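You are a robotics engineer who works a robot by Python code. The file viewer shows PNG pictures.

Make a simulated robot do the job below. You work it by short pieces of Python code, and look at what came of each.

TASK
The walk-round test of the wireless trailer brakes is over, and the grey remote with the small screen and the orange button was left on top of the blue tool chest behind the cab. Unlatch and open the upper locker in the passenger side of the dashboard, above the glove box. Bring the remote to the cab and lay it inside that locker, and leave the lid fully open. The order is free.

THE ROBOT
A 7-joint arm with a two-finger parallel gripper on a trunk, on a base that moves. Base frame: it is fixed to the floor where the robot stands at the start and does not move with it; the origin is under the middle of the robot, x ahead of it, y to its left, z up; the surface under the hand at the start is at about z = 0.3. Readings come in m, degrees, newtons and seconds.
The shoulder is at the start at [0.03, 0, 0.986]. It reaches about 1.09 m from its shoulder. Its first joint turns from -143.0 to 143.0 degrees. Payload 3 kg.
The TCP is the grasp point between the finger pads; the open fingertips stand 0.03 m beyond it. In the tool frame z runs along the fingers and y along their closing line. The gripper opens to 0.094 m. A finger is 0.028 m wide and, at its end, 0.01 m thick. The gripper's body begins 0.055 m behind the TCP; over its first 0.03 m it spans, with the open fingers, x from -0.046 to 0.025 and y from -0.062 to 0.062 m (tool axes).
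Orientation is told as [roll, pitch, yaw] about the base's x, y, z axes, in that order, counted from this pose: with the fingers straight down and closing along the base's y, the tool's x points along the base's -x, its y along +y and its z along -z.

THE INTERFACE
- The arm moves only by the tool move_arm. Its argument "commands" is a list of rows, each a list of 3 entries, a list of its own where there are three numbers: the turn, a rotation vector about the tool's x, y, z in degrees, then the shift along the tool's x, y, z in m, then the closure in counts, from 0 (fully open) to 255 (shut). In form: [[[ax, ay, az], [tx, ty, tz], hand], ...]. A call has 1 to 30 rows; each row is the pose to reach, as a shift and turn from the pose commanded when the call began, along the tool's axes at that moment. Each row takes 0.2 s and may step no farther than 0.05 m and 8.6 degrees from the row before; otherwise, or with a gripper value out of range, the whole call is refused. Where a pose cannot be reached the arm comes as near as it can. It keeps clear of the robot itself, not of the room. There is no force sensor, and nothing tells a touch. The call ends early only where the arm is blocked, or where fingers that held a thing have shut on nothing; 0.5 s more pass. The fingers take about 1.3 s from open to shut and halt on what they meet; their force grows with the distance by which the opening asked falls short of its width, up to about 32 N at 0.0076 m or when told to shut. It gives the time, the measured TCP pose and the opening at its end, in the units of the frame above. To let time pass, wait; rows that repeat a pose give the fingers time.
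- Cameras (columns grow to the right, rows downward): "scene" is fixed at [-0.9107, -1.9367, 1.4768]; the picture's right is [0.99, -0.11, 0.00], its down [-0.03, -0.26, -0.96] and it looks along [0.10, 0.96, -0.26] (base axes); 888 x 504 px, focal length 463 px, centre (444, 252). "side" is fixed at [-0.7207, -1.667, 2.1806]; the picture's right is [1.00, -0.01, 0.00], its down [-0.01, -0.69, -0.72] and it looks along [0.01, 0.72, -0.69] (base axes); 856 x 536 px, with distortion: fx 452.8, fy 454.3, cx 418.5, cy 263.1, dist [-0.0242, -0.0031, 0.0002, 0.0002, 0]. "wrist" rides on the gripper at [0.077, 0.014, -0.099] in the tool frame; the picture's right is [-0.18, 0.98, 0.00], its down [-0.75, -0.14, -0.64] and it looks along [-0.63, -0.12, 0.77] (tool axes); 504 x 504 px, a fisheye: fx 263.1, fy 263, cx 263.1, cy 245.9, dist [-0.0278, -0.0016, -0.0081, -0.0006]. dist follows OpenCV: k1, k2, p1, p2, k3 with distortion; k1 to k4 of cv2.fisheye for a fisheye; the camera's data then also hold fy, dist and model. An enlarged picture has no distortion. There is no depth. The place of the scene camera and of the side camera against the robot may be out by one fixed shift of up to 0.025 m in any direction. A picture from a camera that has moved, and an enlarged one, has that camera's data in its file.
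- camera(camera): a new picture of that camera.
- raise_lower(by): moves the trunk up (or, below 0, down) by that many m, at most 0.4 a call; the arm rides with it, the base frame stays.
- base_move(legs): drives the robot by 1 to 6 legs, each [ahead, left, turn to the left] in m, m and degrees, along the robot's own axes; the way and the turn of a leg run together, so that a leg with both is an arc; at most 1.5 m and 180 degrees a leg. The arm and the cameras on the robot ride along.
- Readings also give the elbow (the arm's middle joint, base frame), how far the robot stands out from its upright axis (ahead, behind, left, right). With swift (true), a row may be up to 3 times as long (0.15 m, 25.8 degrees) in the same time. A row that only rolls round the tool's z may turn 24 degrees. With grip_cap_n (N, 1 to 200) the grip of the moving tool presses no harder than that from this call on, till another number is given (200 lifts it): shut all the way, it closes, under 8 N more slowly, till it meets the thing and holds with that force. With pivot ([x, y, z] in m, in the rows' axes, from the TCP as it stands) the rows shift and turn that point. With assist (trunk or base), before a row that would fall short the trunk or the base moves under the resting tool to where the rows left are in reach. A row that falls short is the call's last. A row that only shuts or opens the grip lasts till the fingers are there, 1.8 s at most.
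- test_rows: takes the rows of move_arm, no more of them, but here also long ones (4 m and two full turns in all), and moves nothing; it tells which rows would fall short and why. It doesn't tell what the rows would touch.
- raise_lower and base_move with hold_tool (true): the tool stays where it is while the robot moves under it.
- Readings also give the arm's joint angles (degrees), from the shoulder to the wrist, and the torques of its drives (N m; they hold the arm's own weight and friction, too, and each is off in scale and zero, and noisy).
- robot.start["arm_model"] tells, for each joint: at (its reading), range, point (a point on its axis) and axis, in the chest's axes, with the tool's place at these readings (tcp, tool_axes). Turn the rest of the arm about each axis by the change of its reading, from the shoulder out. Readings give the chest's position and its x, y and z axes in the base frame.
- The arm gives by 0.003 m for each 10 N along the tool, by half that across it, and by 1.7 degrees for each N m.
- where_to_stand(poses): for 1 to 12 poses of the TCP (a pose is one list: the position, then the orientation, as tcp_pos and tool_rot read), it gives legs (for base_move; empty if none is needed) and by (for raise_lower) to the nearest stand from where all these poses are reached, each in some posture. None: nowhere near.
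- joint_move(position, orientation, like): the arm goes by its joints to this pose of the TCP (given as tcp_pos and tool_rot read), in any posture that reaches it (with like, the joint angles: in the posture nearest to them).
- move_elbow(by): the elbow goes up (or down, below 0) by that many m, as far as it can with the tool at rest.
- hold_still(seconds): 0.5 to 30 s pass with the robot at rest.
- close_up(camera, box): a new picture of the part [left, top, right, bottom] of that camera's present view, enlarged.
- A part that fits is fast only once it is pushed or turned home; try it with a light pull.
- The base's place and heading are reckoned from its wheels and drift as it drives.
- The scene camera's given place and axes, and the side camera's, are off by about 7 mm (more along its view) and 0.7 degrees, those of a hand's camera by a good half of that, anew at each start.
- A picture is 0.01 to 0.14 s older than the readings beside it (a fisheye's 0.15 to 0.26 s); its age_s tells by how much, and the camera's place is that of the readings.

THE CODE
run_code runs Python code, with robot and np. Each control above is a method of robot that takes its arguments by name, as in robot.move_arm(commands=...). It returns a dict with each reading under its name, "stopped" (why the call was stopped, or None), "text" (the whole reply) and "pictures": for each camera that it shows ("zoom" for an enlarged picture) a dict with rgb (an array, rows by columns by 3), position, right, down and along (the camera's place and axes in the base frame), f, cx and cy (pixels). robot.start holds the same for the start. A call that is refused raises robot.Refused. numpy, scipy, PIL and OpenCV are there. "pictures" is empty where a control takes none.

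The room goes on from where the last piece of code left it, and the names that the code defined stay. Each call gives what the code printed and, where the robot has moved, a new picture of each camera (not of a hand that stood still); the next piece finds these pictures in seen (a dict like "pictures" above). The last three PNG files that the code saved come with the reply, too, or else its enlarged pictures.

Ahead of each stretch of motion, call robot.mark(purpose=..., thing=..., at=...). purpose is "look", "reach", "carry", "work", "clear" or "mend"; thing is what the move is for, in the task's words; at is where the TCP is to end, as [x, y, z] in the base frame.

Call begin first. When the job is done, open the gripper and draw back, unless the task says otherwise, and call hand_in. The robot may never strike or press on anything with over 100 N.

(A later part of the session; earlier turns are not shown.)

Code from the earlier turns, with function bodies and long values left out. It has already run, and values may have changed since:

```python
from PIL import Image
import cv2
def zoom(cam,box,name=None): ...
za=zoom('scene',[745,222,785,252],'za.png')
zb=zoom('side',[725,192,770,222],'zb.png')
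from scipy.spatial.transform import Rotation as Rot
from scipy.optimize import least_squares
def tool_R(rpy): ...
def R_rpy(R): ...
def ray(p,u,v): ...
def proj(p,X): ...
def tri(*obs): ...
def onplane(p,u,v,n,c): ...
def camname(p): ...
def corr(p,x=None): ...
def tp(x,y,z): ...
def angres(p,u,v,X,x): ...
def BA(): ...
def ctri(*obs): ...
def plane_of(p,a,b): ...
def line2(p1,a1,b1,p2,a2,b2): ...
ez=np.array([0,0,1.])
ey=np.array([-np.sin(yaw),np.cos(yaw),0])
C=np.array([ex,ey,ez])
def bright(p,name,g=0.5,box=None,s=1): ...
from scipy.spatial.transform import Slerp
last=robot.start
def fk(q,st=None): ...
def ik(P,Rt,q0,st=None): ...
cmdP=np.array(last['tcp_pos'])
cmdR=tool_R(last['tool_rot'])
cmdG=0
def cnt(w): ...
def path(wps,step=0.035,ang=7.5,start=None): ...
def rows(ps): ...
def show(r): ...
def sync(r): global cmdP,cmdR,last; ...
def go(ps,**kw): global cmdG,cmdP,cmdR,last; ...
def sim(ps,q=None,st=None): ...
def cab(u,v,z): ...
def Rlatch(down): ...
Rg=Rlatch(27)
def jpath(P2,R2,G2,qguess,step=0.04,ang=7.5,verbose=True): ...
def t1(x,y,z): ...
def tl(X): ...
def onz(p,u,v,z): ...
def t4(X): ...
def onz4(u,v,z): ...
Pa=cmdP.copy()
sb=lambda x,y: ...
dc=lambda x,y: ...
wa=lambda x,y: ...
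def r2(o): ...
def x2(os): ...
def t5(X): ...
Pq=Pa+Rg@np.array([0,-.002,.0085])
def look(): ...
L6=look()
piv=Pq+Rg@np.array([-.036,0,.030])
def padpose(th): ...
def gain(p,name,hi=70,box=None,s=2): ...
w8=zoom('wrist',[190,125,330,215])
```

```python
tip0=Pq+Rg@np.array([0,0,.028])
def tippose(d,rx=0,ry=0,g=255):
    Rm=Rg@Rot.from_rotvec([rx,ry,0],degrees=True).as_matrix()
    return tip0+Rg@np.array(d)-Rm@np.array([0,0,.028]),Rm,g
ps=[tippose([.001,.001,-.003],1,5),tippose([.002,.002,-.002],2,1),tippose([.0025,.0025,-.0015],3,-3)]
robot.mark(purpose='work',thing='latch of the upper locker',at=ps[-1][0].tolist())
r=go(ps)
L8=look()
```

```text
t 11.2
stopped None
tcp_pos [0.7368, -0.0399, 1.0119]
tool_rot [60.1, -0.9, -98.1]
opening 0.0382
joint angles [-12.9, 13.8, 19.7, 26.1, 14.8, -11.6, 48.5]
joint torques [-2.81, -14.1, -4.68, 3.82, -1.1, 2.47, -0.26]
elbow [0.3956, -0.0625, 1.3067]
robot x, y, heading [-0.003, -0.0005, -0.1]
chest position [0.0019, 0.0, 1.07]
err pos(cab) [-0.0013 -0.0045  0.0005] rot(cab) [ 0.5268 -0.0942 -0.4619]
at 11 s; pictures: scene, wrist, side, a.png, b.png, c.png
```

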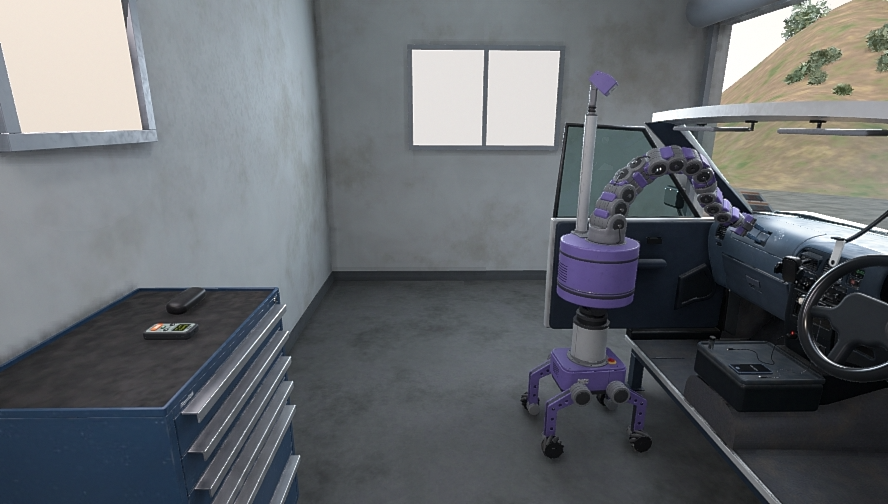

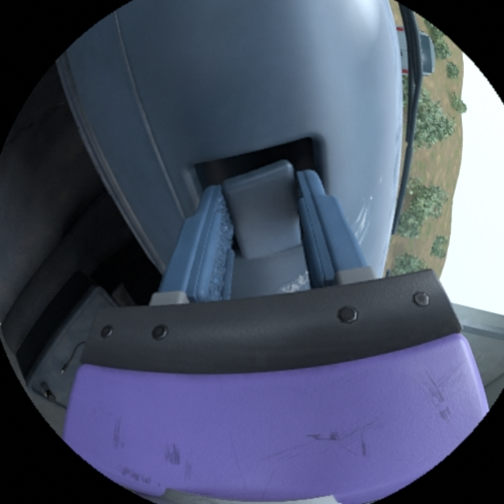

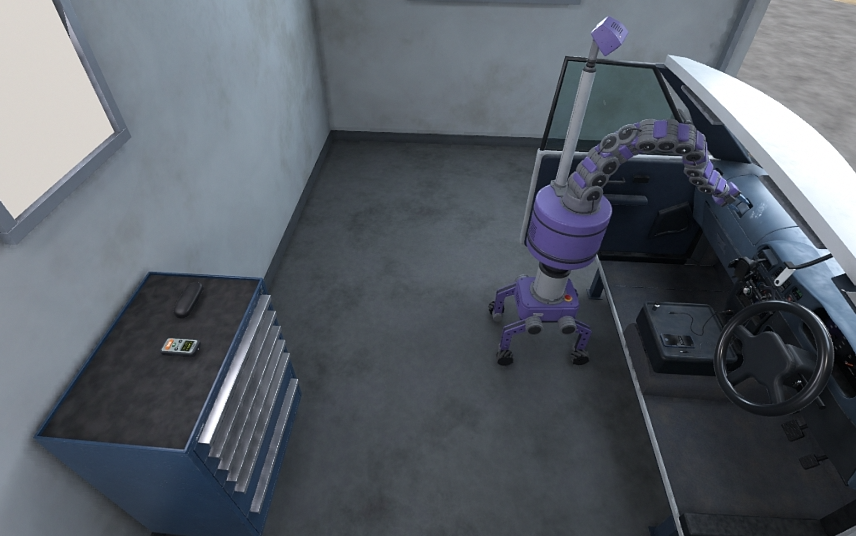

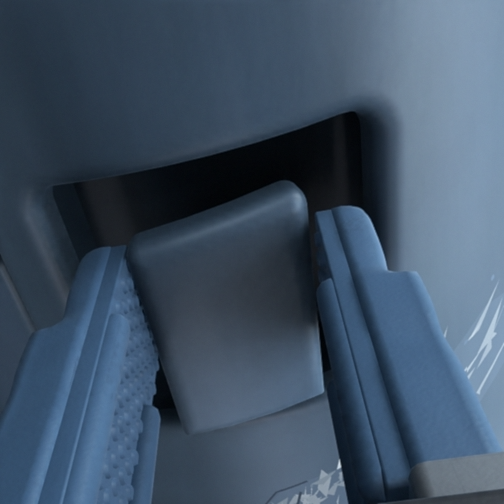

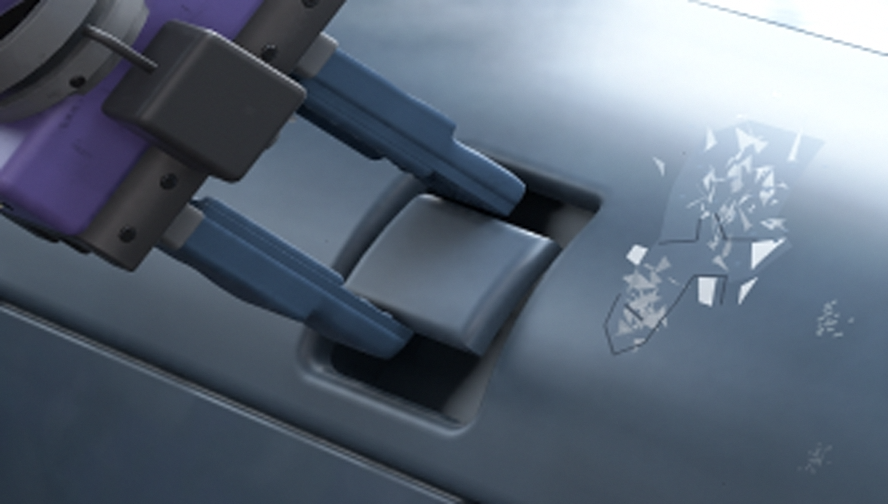

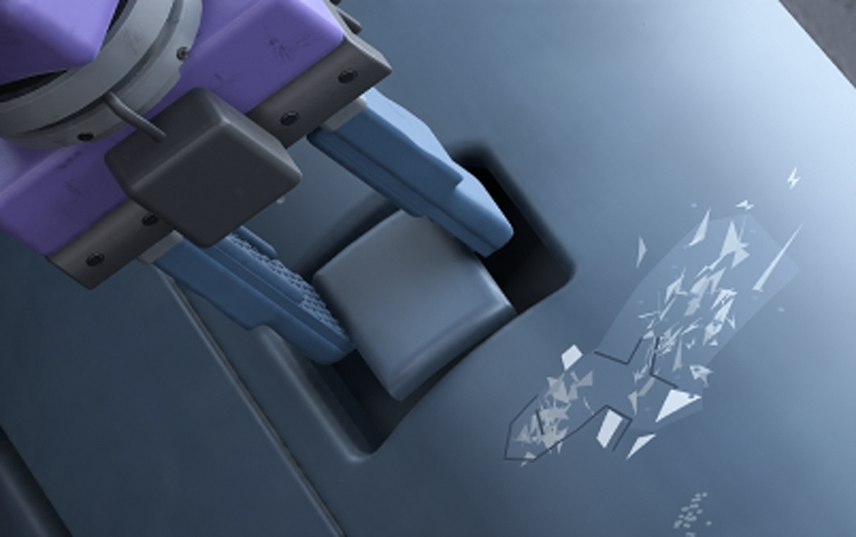

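```python
Pn=cmdP+cab(-.0015,-.0038,-.001);Rn=cmdR.copy()
hp=Pn+Rn@np.array([0,.017,.030])
print(C@hp)
def rotabout(P,Rm,c,deg,g=255):
    Rr=Rot.from_rotvec(ey*np.radians(deg)).as_matrix();return c+Rr@(P-c),Rr@Rm,g
ps=[rotabout(Pn,Rn,hp,a) for a in (3,6,9,12,15)]
robot.mark(purpose='work',thing='latch of the upper locker',at=ps[-1][0].tolist())
r=go(ps)
L9=look()
```

```text
[0.7717 0.0236 1.0102]
t 12.7
stopped None
tcp_pos [0.7377, -0.0395, 1.0209]
tool_rot [45.7, -1.3, -97.4]
opening 0.038
joint angles [6.0, 14.2, -5.6, 23.2, 57.5, -0.6, 43.7]
joint torques [-0.01, -12.09, -0.49, -2.42, -0.15, 0.42, -0.29]
elbow [0.4139, 0.006, 1.3454]
robot x, y, heading [-0.0029, -0.0006, -0.1]
chest position [0.0029, -0.0003, 1.0699]
err pos(cab) [-0.0002 -0.0002  0.0016] rot(cab) [ 0.7373 -0.6912 -0.2038]
at 13 s; pictures: scene, wrist, side, a.png, b.png, c.png
```

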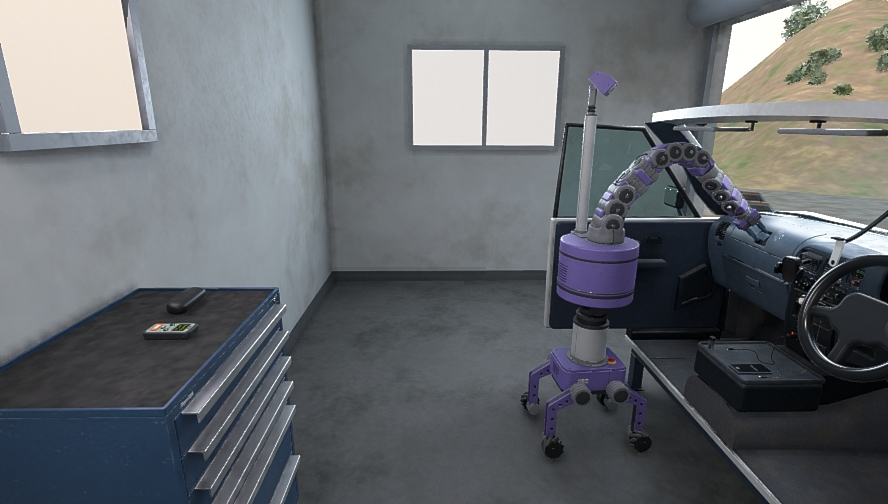

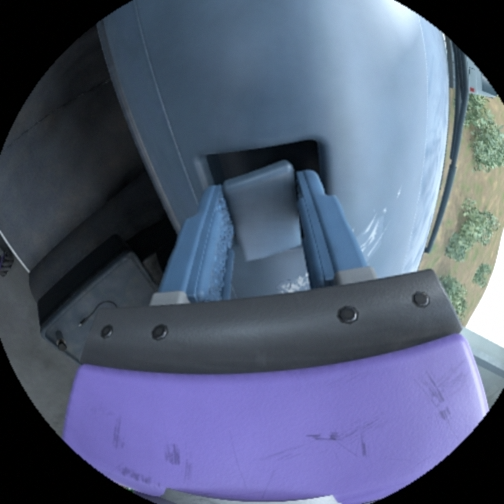

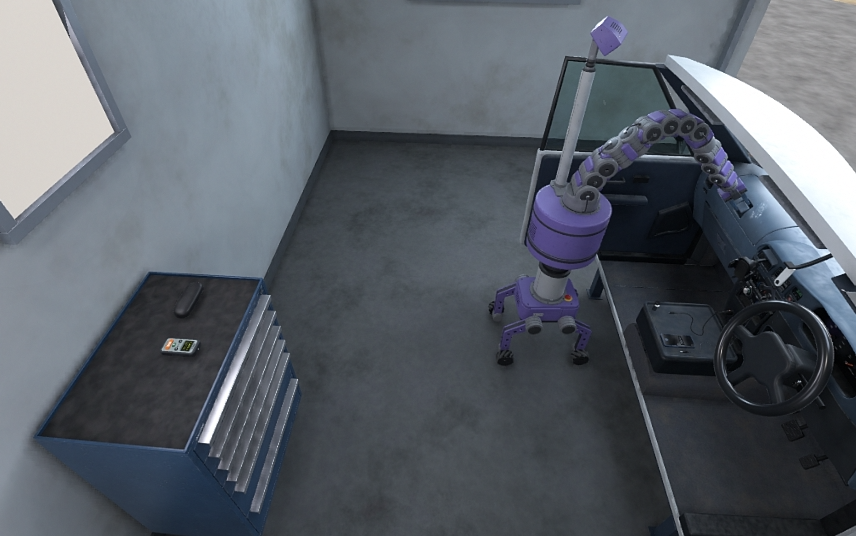

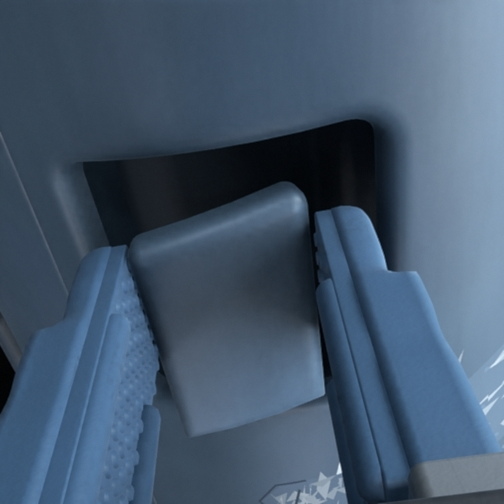

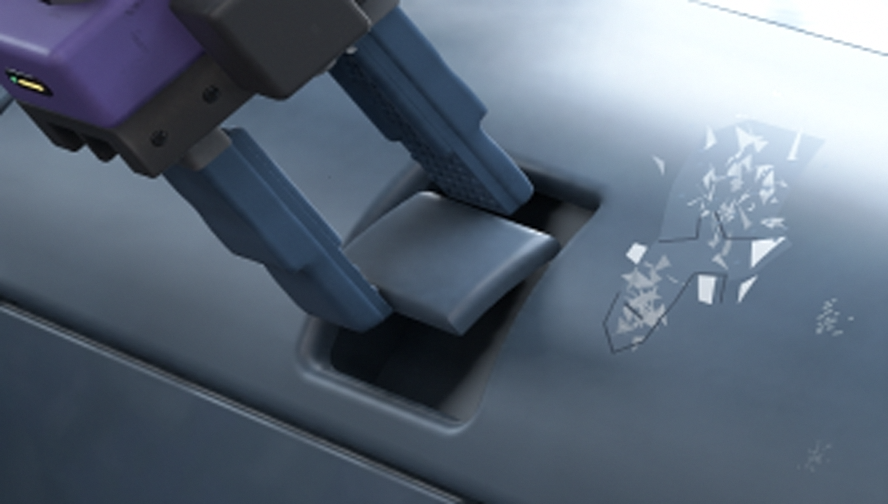

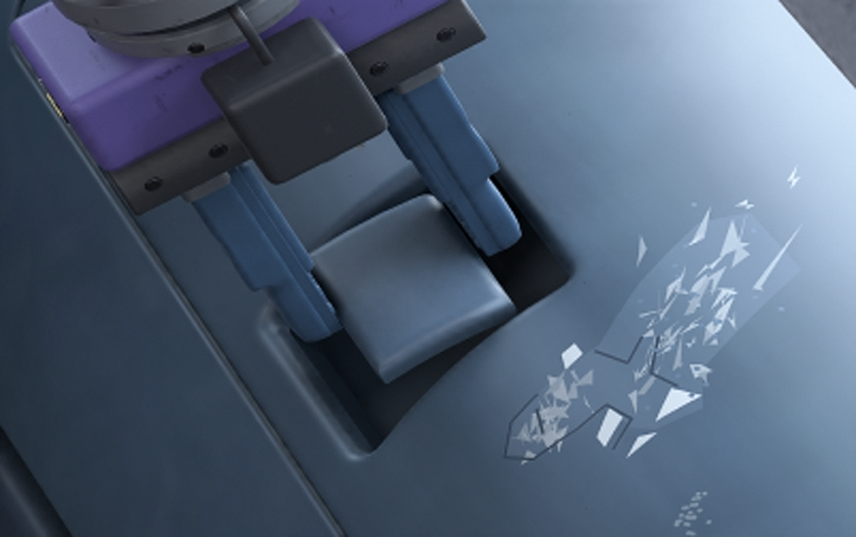

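```python
H=cab(.883,0,1.048)
def lidpose(a,b,H_=None):
    P,Rm,g=rotabout(Pn,Rn,hp,a);return rotabout(P,Rm,H if H_ is None else H_,b)
ps=[lidpose(17.5,.5),lidpose(19.5,1.5),lidpose(20,3)]
robot.mark(purpose='work',thing='lid of the upper locker',at=ps[-1][0].tolist())
r=go(ps)
L10=look()
```

```text
t 13.7
stopped None
tcp_pos [0.7372, -0.0391, 1.031]
tool_rot [38.4, -1.3, -96.7]
opening 0.0381
joint angles [29.2, 13.2, -25.4, 18.2, 51.3, 8.0, 75.3]
joint torques [1.5, -14.43, 7.51, -4.71, -0.01, -2.7, -0.34]
elbow [0.4024, 0.0289, 1.3344]
robot x, y, heading [-0.0029, -0.0004, -0.1]
chest position [0.0016, 0.0003, 1.0703]
err pos(cab) [-0.0005  0.0001  0.0013] rot(cab) [ 1.0042 -1.3937  0.2117]
at 14 s; pictures: scene, wrist, side, a.png, b.png, c.png
```

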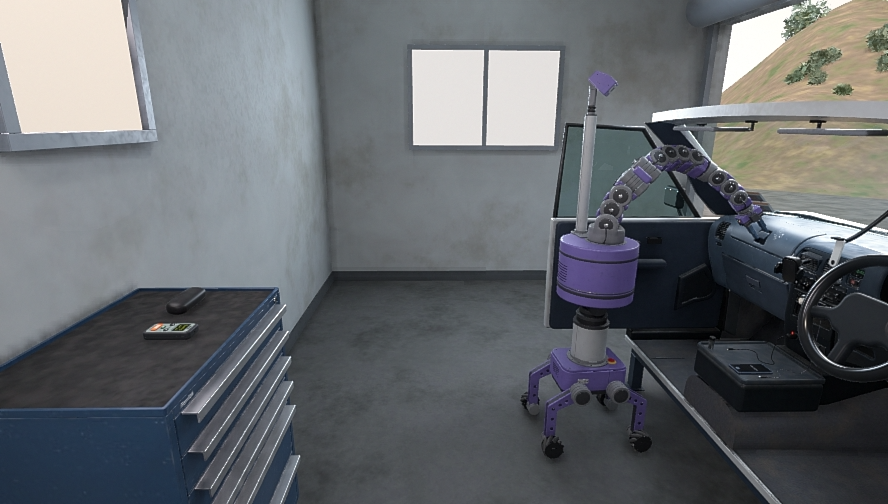

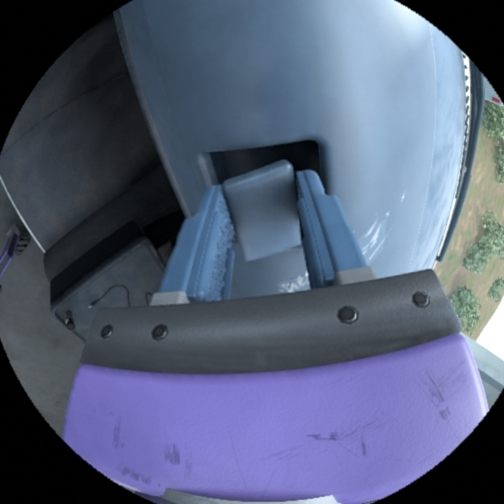

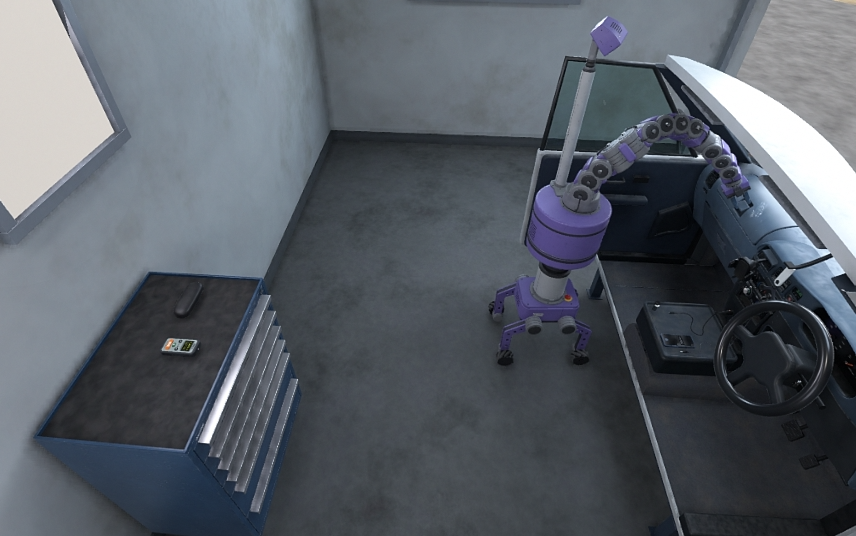

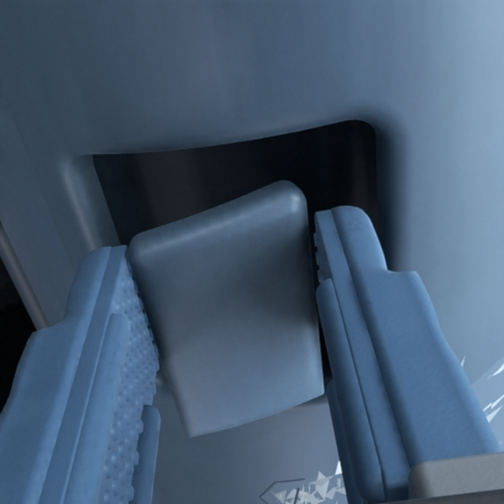

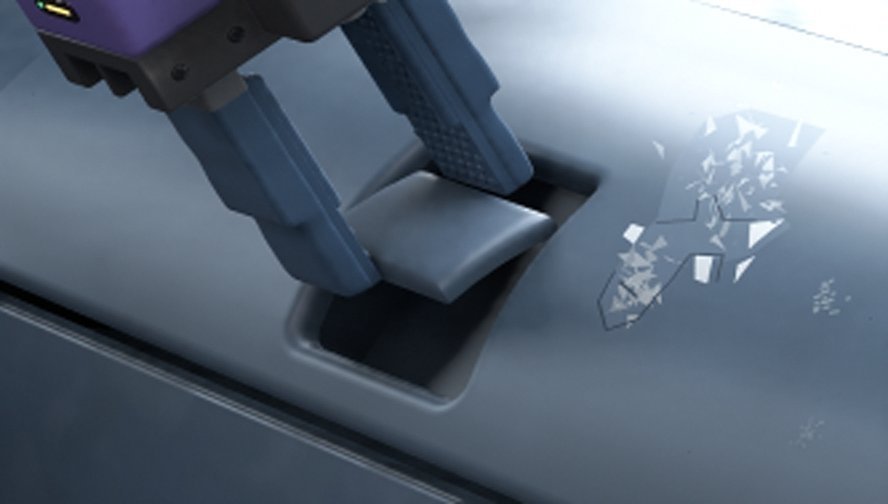

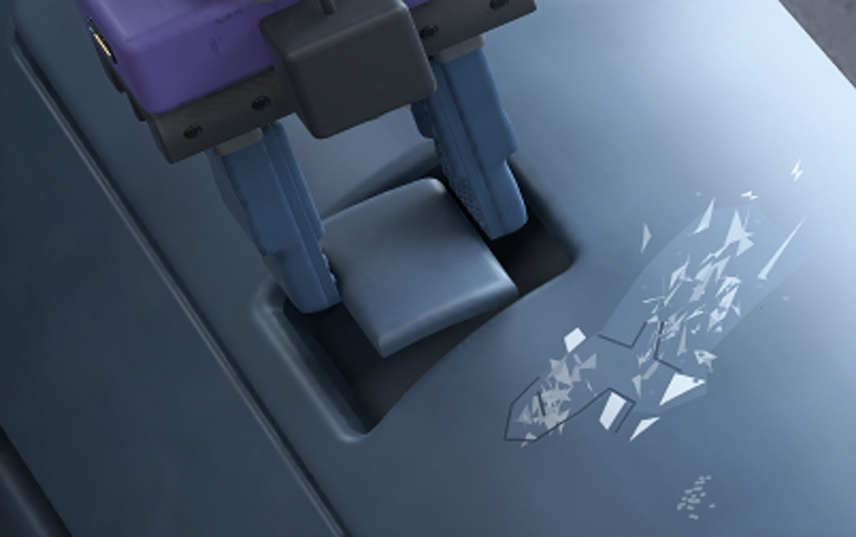

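```python
def tri_v(o1,o2,v):
    return np.mean([C@onplane(corr(o[0]),o[1],o[2],ey,v) for o in (o1,o2)],axis=0)
M0=[((636,254),(571,357)),((707,291),(609,428)),((614,356),(506,460)),((765,251),(678,404)),((465,430),(362,460))]
M1=[((633,233),(575,339)),((704,268),(613,411)),((606,330),(505,440)),((762,231),(683,389)),((450,403),(353,440))]
X0=np.array([C@ctri((L6[1],*a),(L6[2],*b))[0] for a,b in M0])
def hingefit(L,M,idx=None):
    idx=idx or range(len(M))
    X1=np.array([tri_v((L[1],*a),(L[2],*b),X0[i,1]) for i,(a,b) in zip(idx,M)])
    A=X0[list(idx)][:,[0,2]];B=X1[:,[0,2]]
    def f(p):
        c,s=np.cos(p[2]),np.sin(p[2]);return ((A-p[:2])@np.array([[c,-s],[s,c]])+p[:2]-B).ravel()
    s=least_squares(f,[.88,1.05,.1]);print(s.x[:2],np.degrees(s.x[2]),np.abs(s.fun).max());return X1
print(X0);print(hingefit(L10,M1)-X0)
```

```text
[[ 0.7736 -0.0416  1.018 ]
 [ 0.7724 -0.0716  1.0148]
 [ 0.7595 -0.0596  0.9931]
 [ 0.7835 -0.0754  1.0271]
 [ 0.7524 -0.0182  0.9608]]
[0.8639 1.0521] 3.873635404424857 0.00025419163865403327
[[-0.0021  0.      0.0062]
 [-0.0021 -0.      0.0063]
 [-0.0038  0.      0.0073]
 [-0.0017  0.      0.0055]
 [-0.006   0.      0.0076]]
at 14 s; pictures: none, as the robot has not moved
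```

```python
H=cab(.874,0,1.051)
def cont(da,db):
    h=cmdP+cmdR@np.array([0,.017,.030])
    P,Rm,g=rotabout(cmdP,cmdR,h,da);return rotabout(P,Rm,H,db)
ps=[cont(a,b) for a,b in [(-1,3),(-4,6),(-7,9),(-10,12)]]
robot.mark(purpose='work',thing='lid of the upper locker',at=ps[-1][0].tolist())
r=go(ps)
def look2(): return zoom('wrist',[180,120,360,270],'a.png'),zoom('scene',[742,212,786,252],'b.png'),zoom('side',[723,183,767,223],'c.png')
L11=look2()
```

```text
t 14.9
stopped None
tcp_pos [0.7327, -0.0389, 1.0518]
tool_rot [34.5, -1.8, -97.0]
opening 0.0381
joint angles [32.1, 12.7, -26.1, 16.5, 44.6, 11.2, 82.6]
joint torques [2.58, -26.1, 11.29, -9.7, -0.24, -5.51, -0.14]
elbow [0.3945, 0.0231, 1.3439]
robot x, y, heading [-0.0028, -0.0004, -0.1]
chest position [0.0035, 0.0009, 1.0697]
err pos(cab) [-0.0005 -0.0001 -0.0014] rot(cab) [ 0.6283  0.5161 -0.2344]
at 15 s; pictures: scene, wrist, side, a.png, b.png, c.png
```

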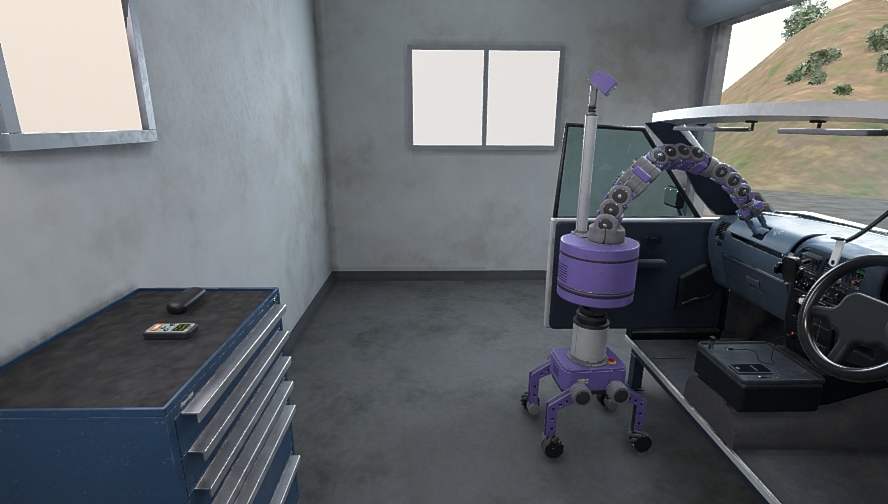

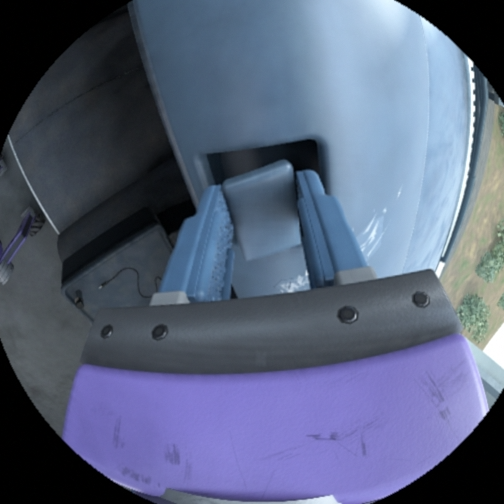

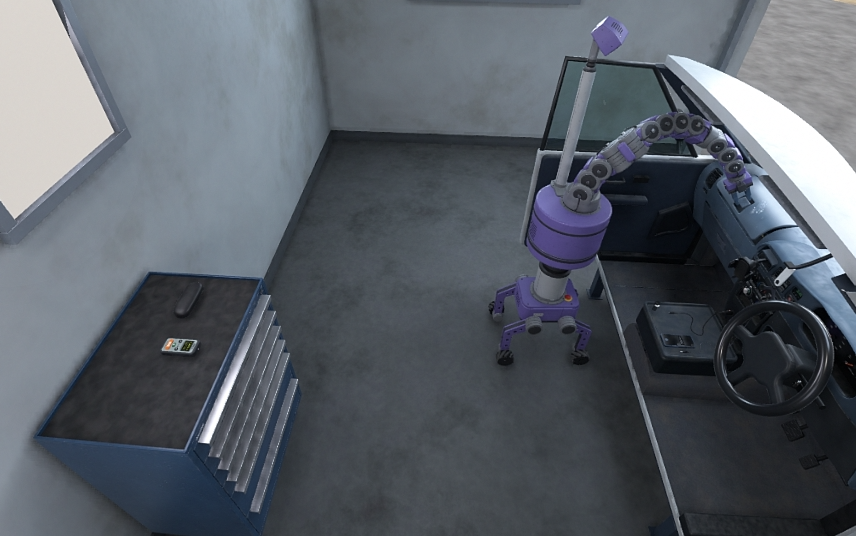

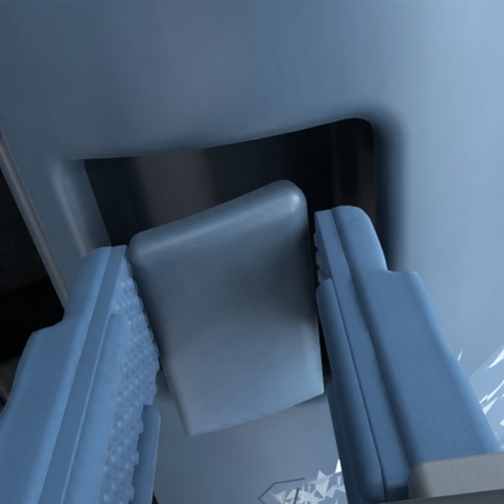

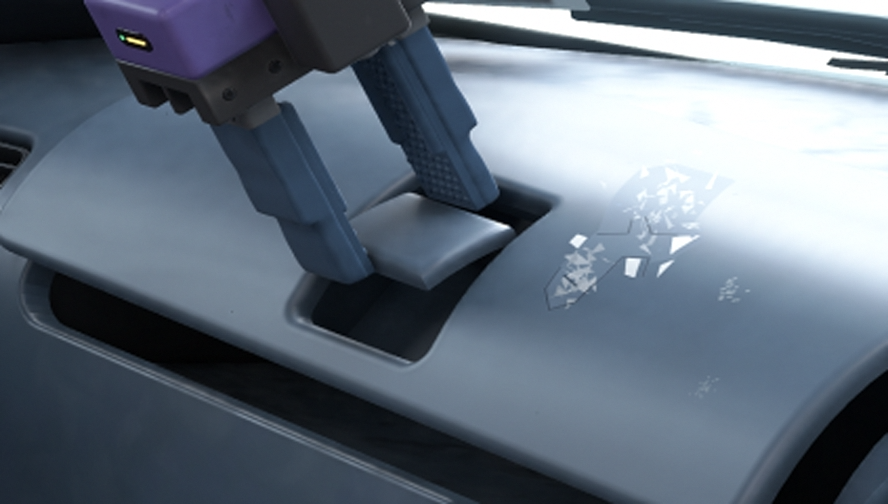

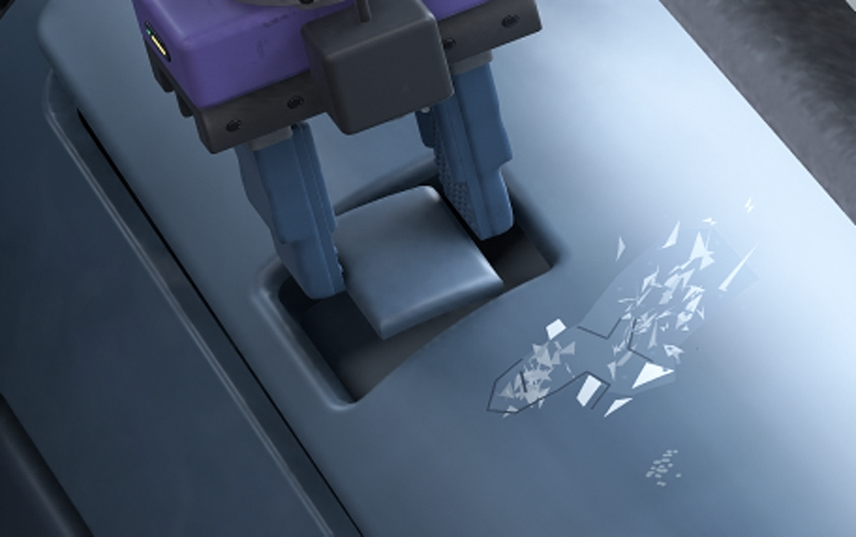

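```python
M2=[((578,241),(556,328)),((632,266),(589,391)),((550,310),(488,410)),((682,243),(651,373)),((422,368),(347,409))]
print(hingefit(L11,M2)-X0)
print(C@(np.array(last['tcp_pos'])+tool_R(last['tool_rot'])@np.array([0,.017,.03])))
v1=zoom('scene',[640,90,888,290],'a.png');v2=zoom('side',[640,60,856,290],'b.png')
```

```text
[0.9083 1.0689] 9.794960841403464 0.0007646665056544322
[[-0.0065  0.      0.0233]
 [-0.0071  0.      0.0238]
 [-0.0113  0.      0.0272]
 [-0.0056  0.      0.0215]
 [-0.0156  0.      0.028 ]]
[0.7643 0.0236 1.0367]
at 15 s; pictures: a.png, b.png
```

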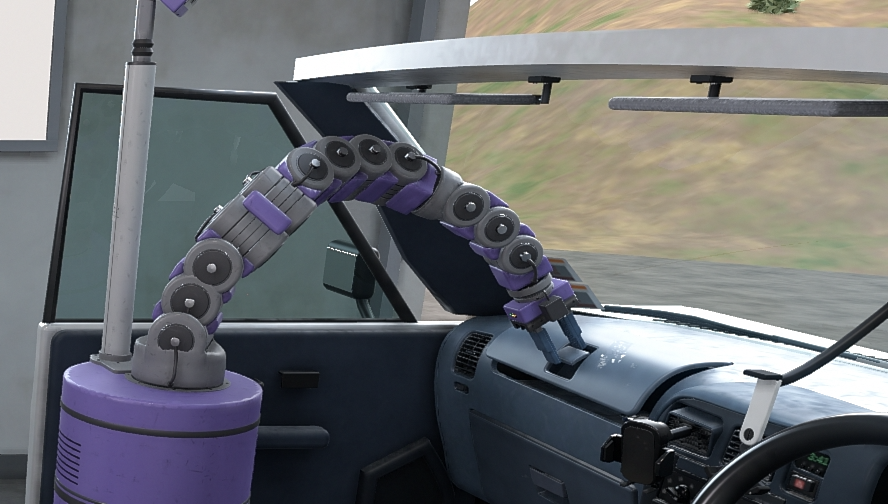

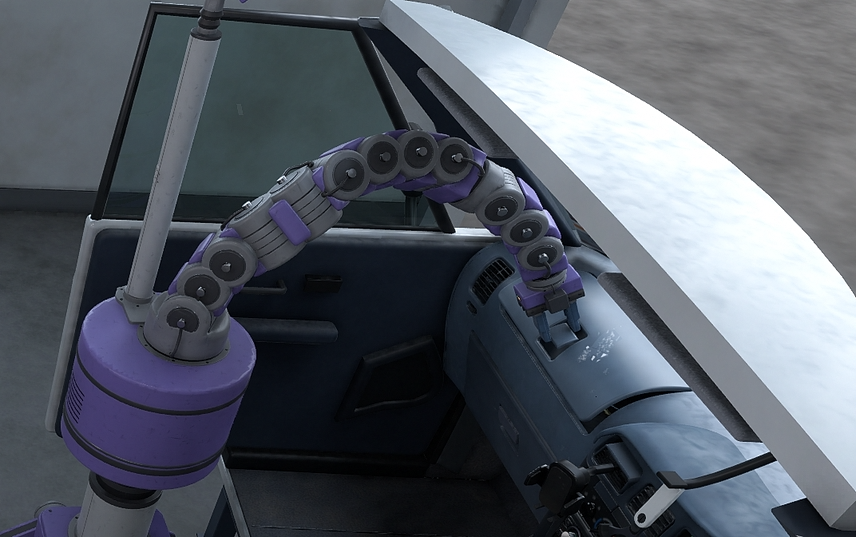

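```python
hingefit(L11,M2[:4])
H=cab(.889,0,1.061)
ps=[cont(a,b) for a,b in [(-3,3),(-6,7),(-9,11),(-12,15),(-14,18)]]
robot.mark(purpose='work',thing='lid of the upper locker',at=ps[-1][0].tolist())
r=go(ps)
L12=zoom('wrist',[180,120,360,270],'a.png'),zoom('scene',[742,204,786,244],'b.png'),zoom('side',[726,177,770,217],'c.png')
```

```text
[0.8882 1.0633] 11.43462095004153 0.00045979523155037505
t 16.2
stopped None
tcp_pos [0.732, -0.0395, 1.0953]
tool_rot [30.9, -2.2, -97.0]
opening 0.0381
joint angles [35.8, 12.6, -25.7, 13.4, 36.7, 15.8, 90.1]
joint torques [1.9, -24.05, 12.1, -15.0, -0.64, -5.72, -0.16]
elbow [0.3951, 0.0142, 1.3674]
robot x, y, heading [-0.0029, -0.0005, -0.1]
chest position [0.0032, 0.0009, 1.0698]
err pos(cab) [-0.0013 -0.0007  0.0005] rot(cab) [ 0.3336  0.1244 -0.3928]
at 16 s; pictures: scene, wrist, side, a.png, b.png, c.png
```

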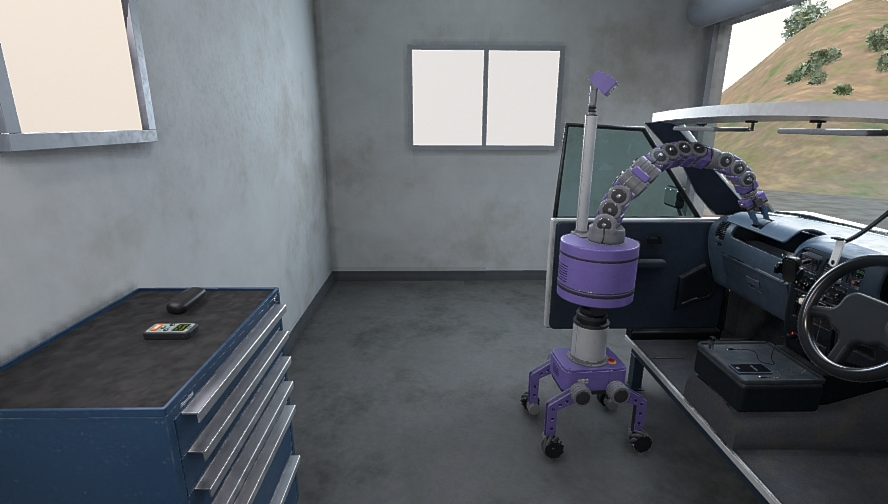

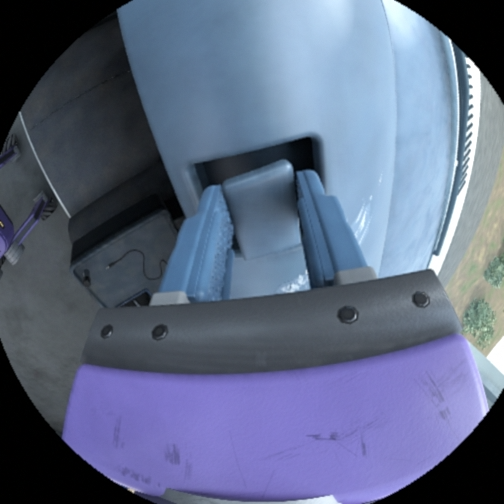

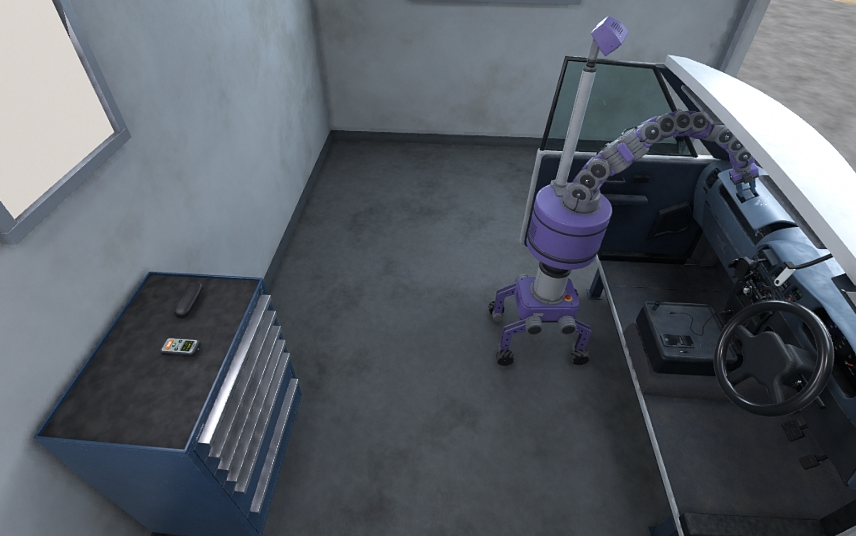

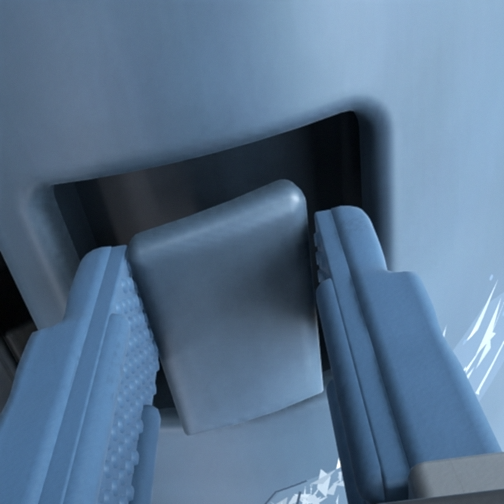

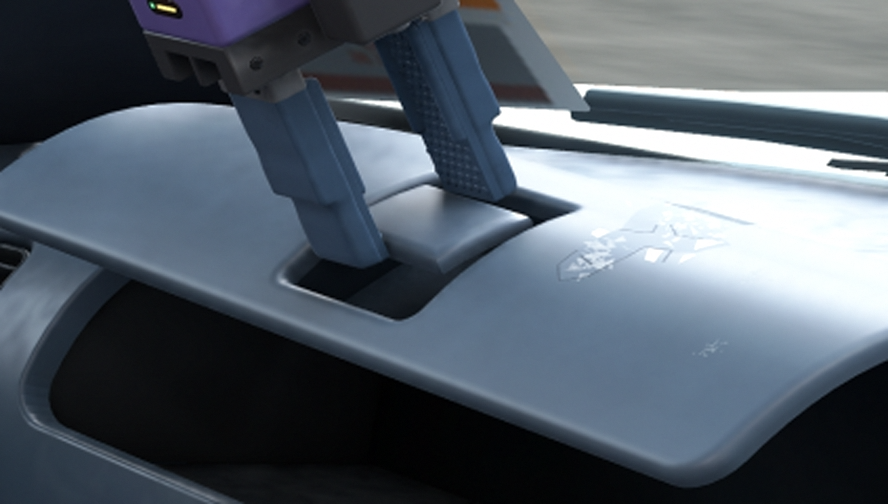

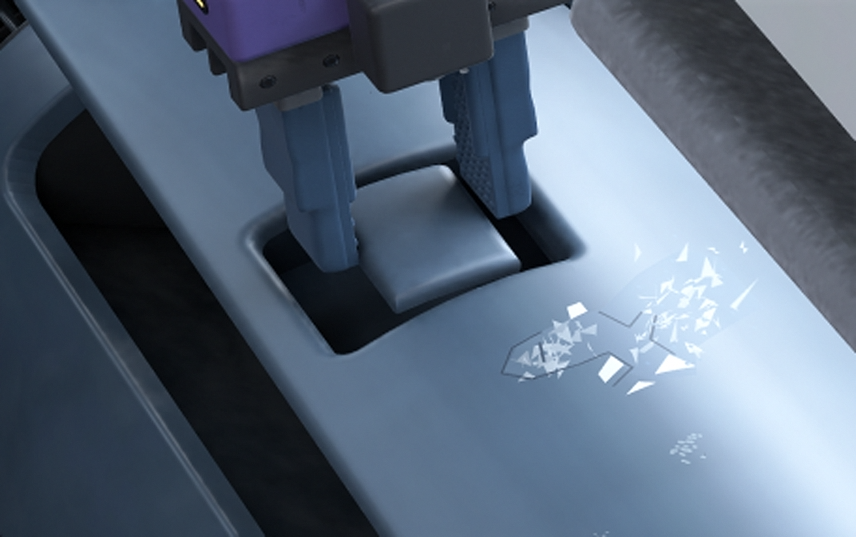

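```python
M3=[((598,232),(576,310)),((653,255),(611,369)),((558,279),(502,372)),((708,243),(673,365))]
hingefit(L12,M3)
robot.mark(purpose='clear',thing='latch of the upper locker',at=(cmdP-cmdR[:,2]*.012).tolist())
r=go([(cmdP,cmdR,cnt(.044)),(cmdP-cmdR[:,2]*.012,cmdR,cnt(.044))])
L13=zoom('wrist',[180,120,360,270],'a.png'),zoom('scene',[742,204,786,244],'b.png'),zoom('scene',[715,195,825,275],'c.png')
```

```text
[0.882  1.0616] 31.53815598796086 0.00046855916430843525
t 17.3
stopped None
tcp_pos [0.7271, -0.0385, 1.1064]
tool_rot [31.0, -2.3, -96.7]
opening 0.0438
joint angles [35.1, 12.0, -25.2, 13.7, 37.8, 16.1, 88.4]
joint torques [1.12, -15.43, 8.01, -3.65, 0.18, -0.66, 0.09]
elbow [0.3899, 0.0178, 1.377]
robot x, y, heading [-0.0029, -0.0005, -0.1]
chest position [0.0028, 0.0005, 1.0709]
err pos(cab) [-0.0001 -0.0008  0.0013] rot(cab) [ 0.2305  0.0282 -0.0887]
at 17 s; pictures: scene, wrist, side, a.png, b.png, c.png
```

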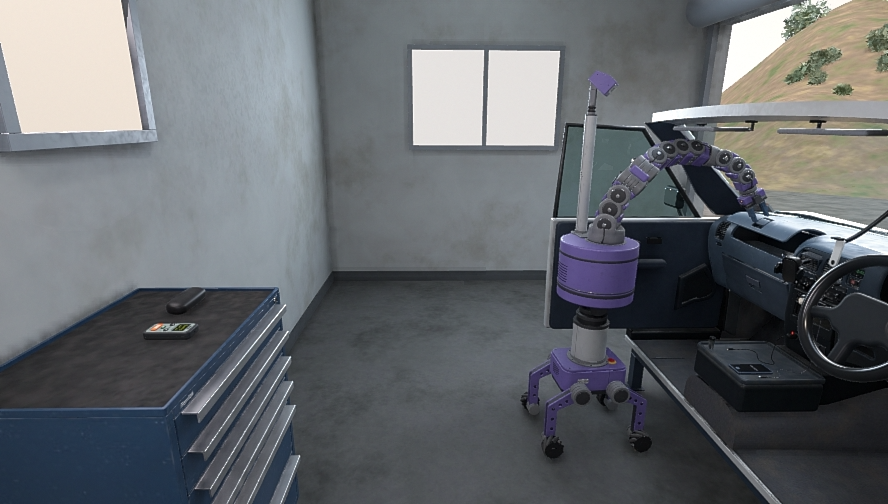

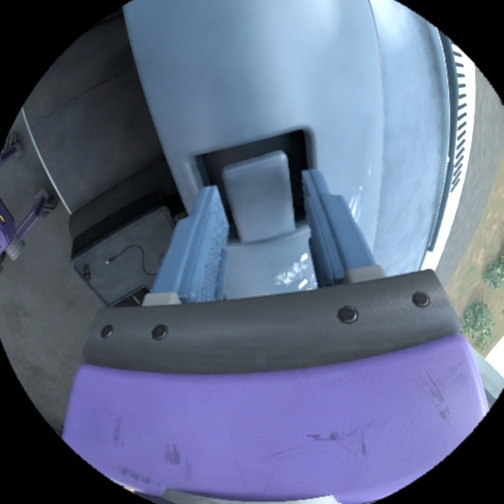

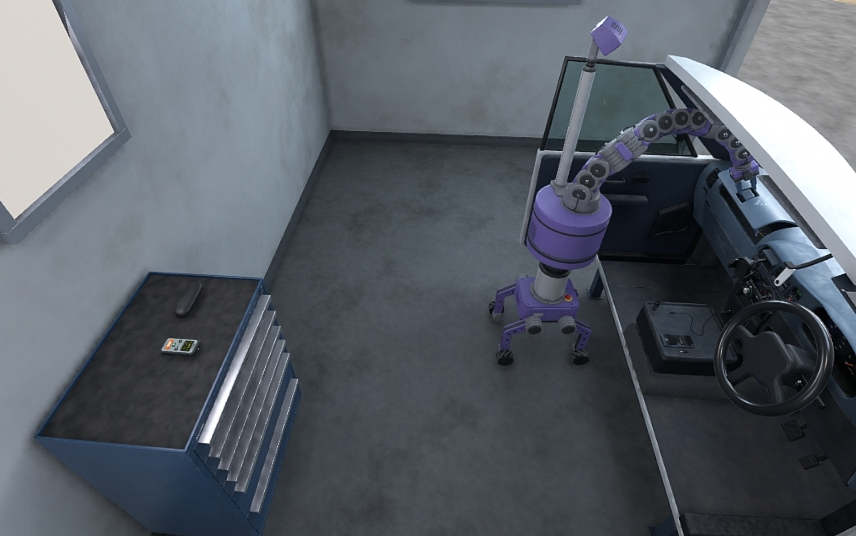

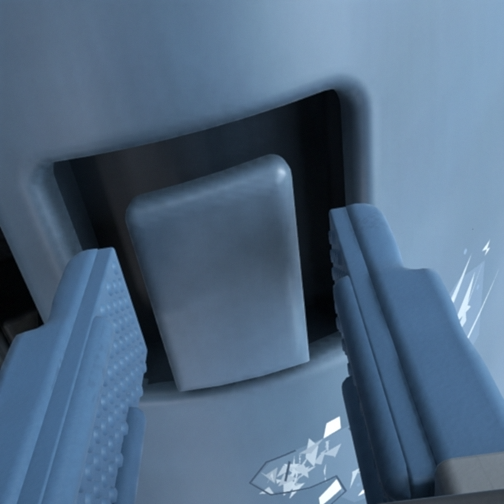

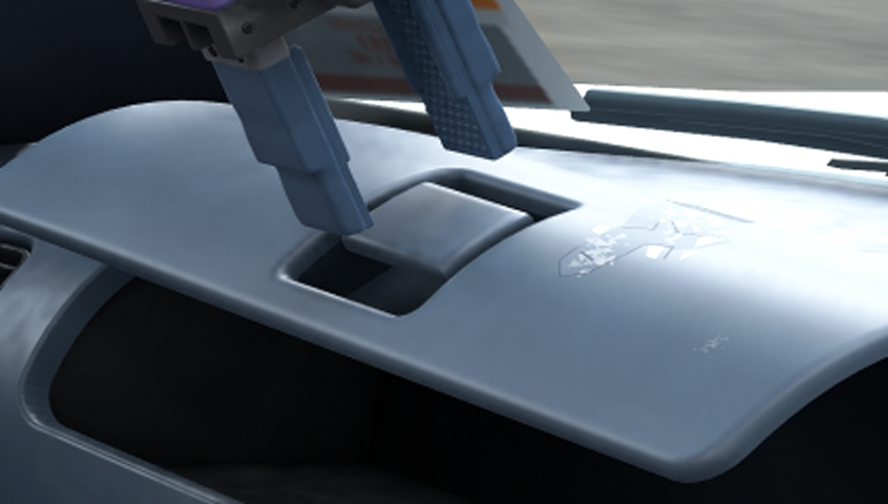

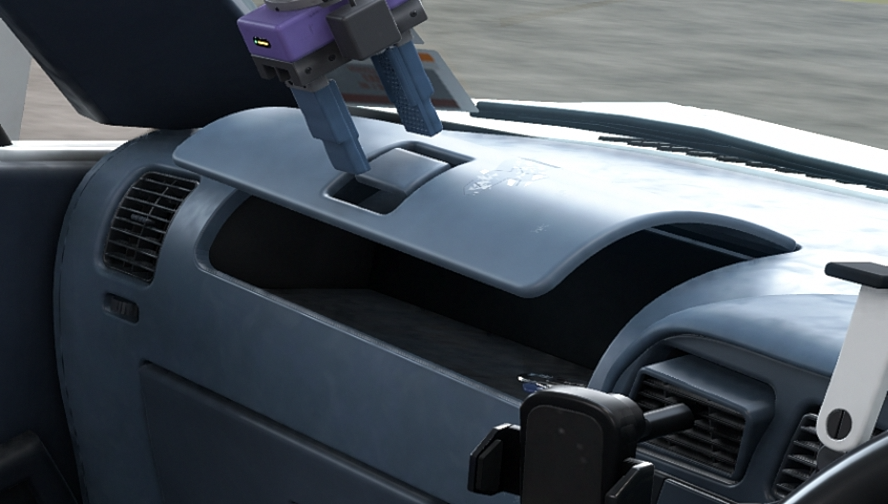

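```python
e2=zoom('side',[710,165,810,255],'a.png')
H=cab(.882,0,1.0616)
line2(L12[2],(150,190),(370,520),L12[1],(100,268),(650,478))
def edge(b,r=.177):
    a=np.radians(b-42.9);return np.array([.882-r*np.cos(a),1.0616+r*np.sin(a)])
print(edge(32),[C@onplane(corr(L13[2]),u,v,ez,1.028) for u,v in[(200,176),(350,236),(510,296)]])
def tipat(u,v,z,pitch,g): 
    Rm=Rlatch(pitch);return cab(u,v,z)-Rm[:,2]*.03,Rm,g
from scipy.interpolate import CubicSpline, PchipInterpolator
def smooth(wps,step=.03,ang=7.5):
    W=[(cmdP,cmdR,cmdG)]+list(wps)
    d=[0]+[max(np.linalg.norm(b[0]-a[0])/step,np.degrees(Rot.from_matrix(a[1].T@b[1]).magnitude())/ang,1e-3) for a,b in zip(W,W[1:])]
    t=np.cumsum(d);sp=PchipInterpolator(t,np.array([w[0] for w in W]));sl=Slerp(t,Rot.from_matrix([w[1] for w in W]))
    n=int(np.ceil(t[-1]))
    return [(sp(s),sl(s).as_matrix(),np.interp(s,t,[w[2] for w in W])) for s in np.linspace(0,t[-1],n+1)[1:]]
ps=smooth([tipat(.700,-.005,1.072,42,190),tipat(.675,-.04,1.035,27,235),tipat(.692,-.06,1.003,17,250),tipat(.733,-.06,.997,15,250)],step=.022,ang=7)
for P,Rm,G in ps: print(C@(P+Rm[:,2]*.03),R_rpy(Rm),G)
print(robot.test_rows(commands=rows(ps))['text'])
```

```text
[0.7254 0.0418 1.0255] [ 0.7032 -0.1433  1.0225] yaw from y 6.8469803471918524
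[0.7082 1.0281] [array([0.7225, 0.1963, 1.028 ]), array([ 0.7007, -0.0128,  1.028 ]), array([ 0.6893, -0.1881,  1.028 ])]
[0.7257 0.0143 1.0791] [ 36.9207  -1.5982 -96.1383] 154.75318308535958
[0.7107 0.0041 1.0759] [ 42.812   -0.7204 -95.5711] 173.50636617071916
[ 0.6987 -0.0063  1.0713] [ 48.5992  -0.     -95.    ] 191.79774075149365
[ 0.6868 -0.0181  1.0618] [ 53.5727   0.     -95.    ] 206.71813310942767
[ 0.6773 -0.0301  1.0479] [ 58.5462  -0.     -95.    ] 221.6385254673617
[ 0.6753 -0.0411  1.0335] [ 63.4906  -0.     -95.    ] 235.73595771241443
[ 0.6816 -0.0526  1.0156] [ 68.1865   0.     -95.    ] 242.7798041871239
[ 0.6917 -0.0599  1.0031] [ 72.8824  -0.     -95.    ] 249.82365066183334
[ 0.7079 -0.0611  0.9986] [ 73.9873   0.     -95.    ] 250.0
[ 0.733 -0.06   0.997] [ 75.   0. -95.] 250.0
would fall short: row 6, 7, 8, 9, 10 (row 6: joint 5 at its end (1 is at the shoulder); short by 0.015 m and 4.0 degrees; another posture of the arm reaches the last pose; with assist the robot looks for a place from which the rows are in reach)
at 17 s; pictures: scene, wrist, side, a.png
```

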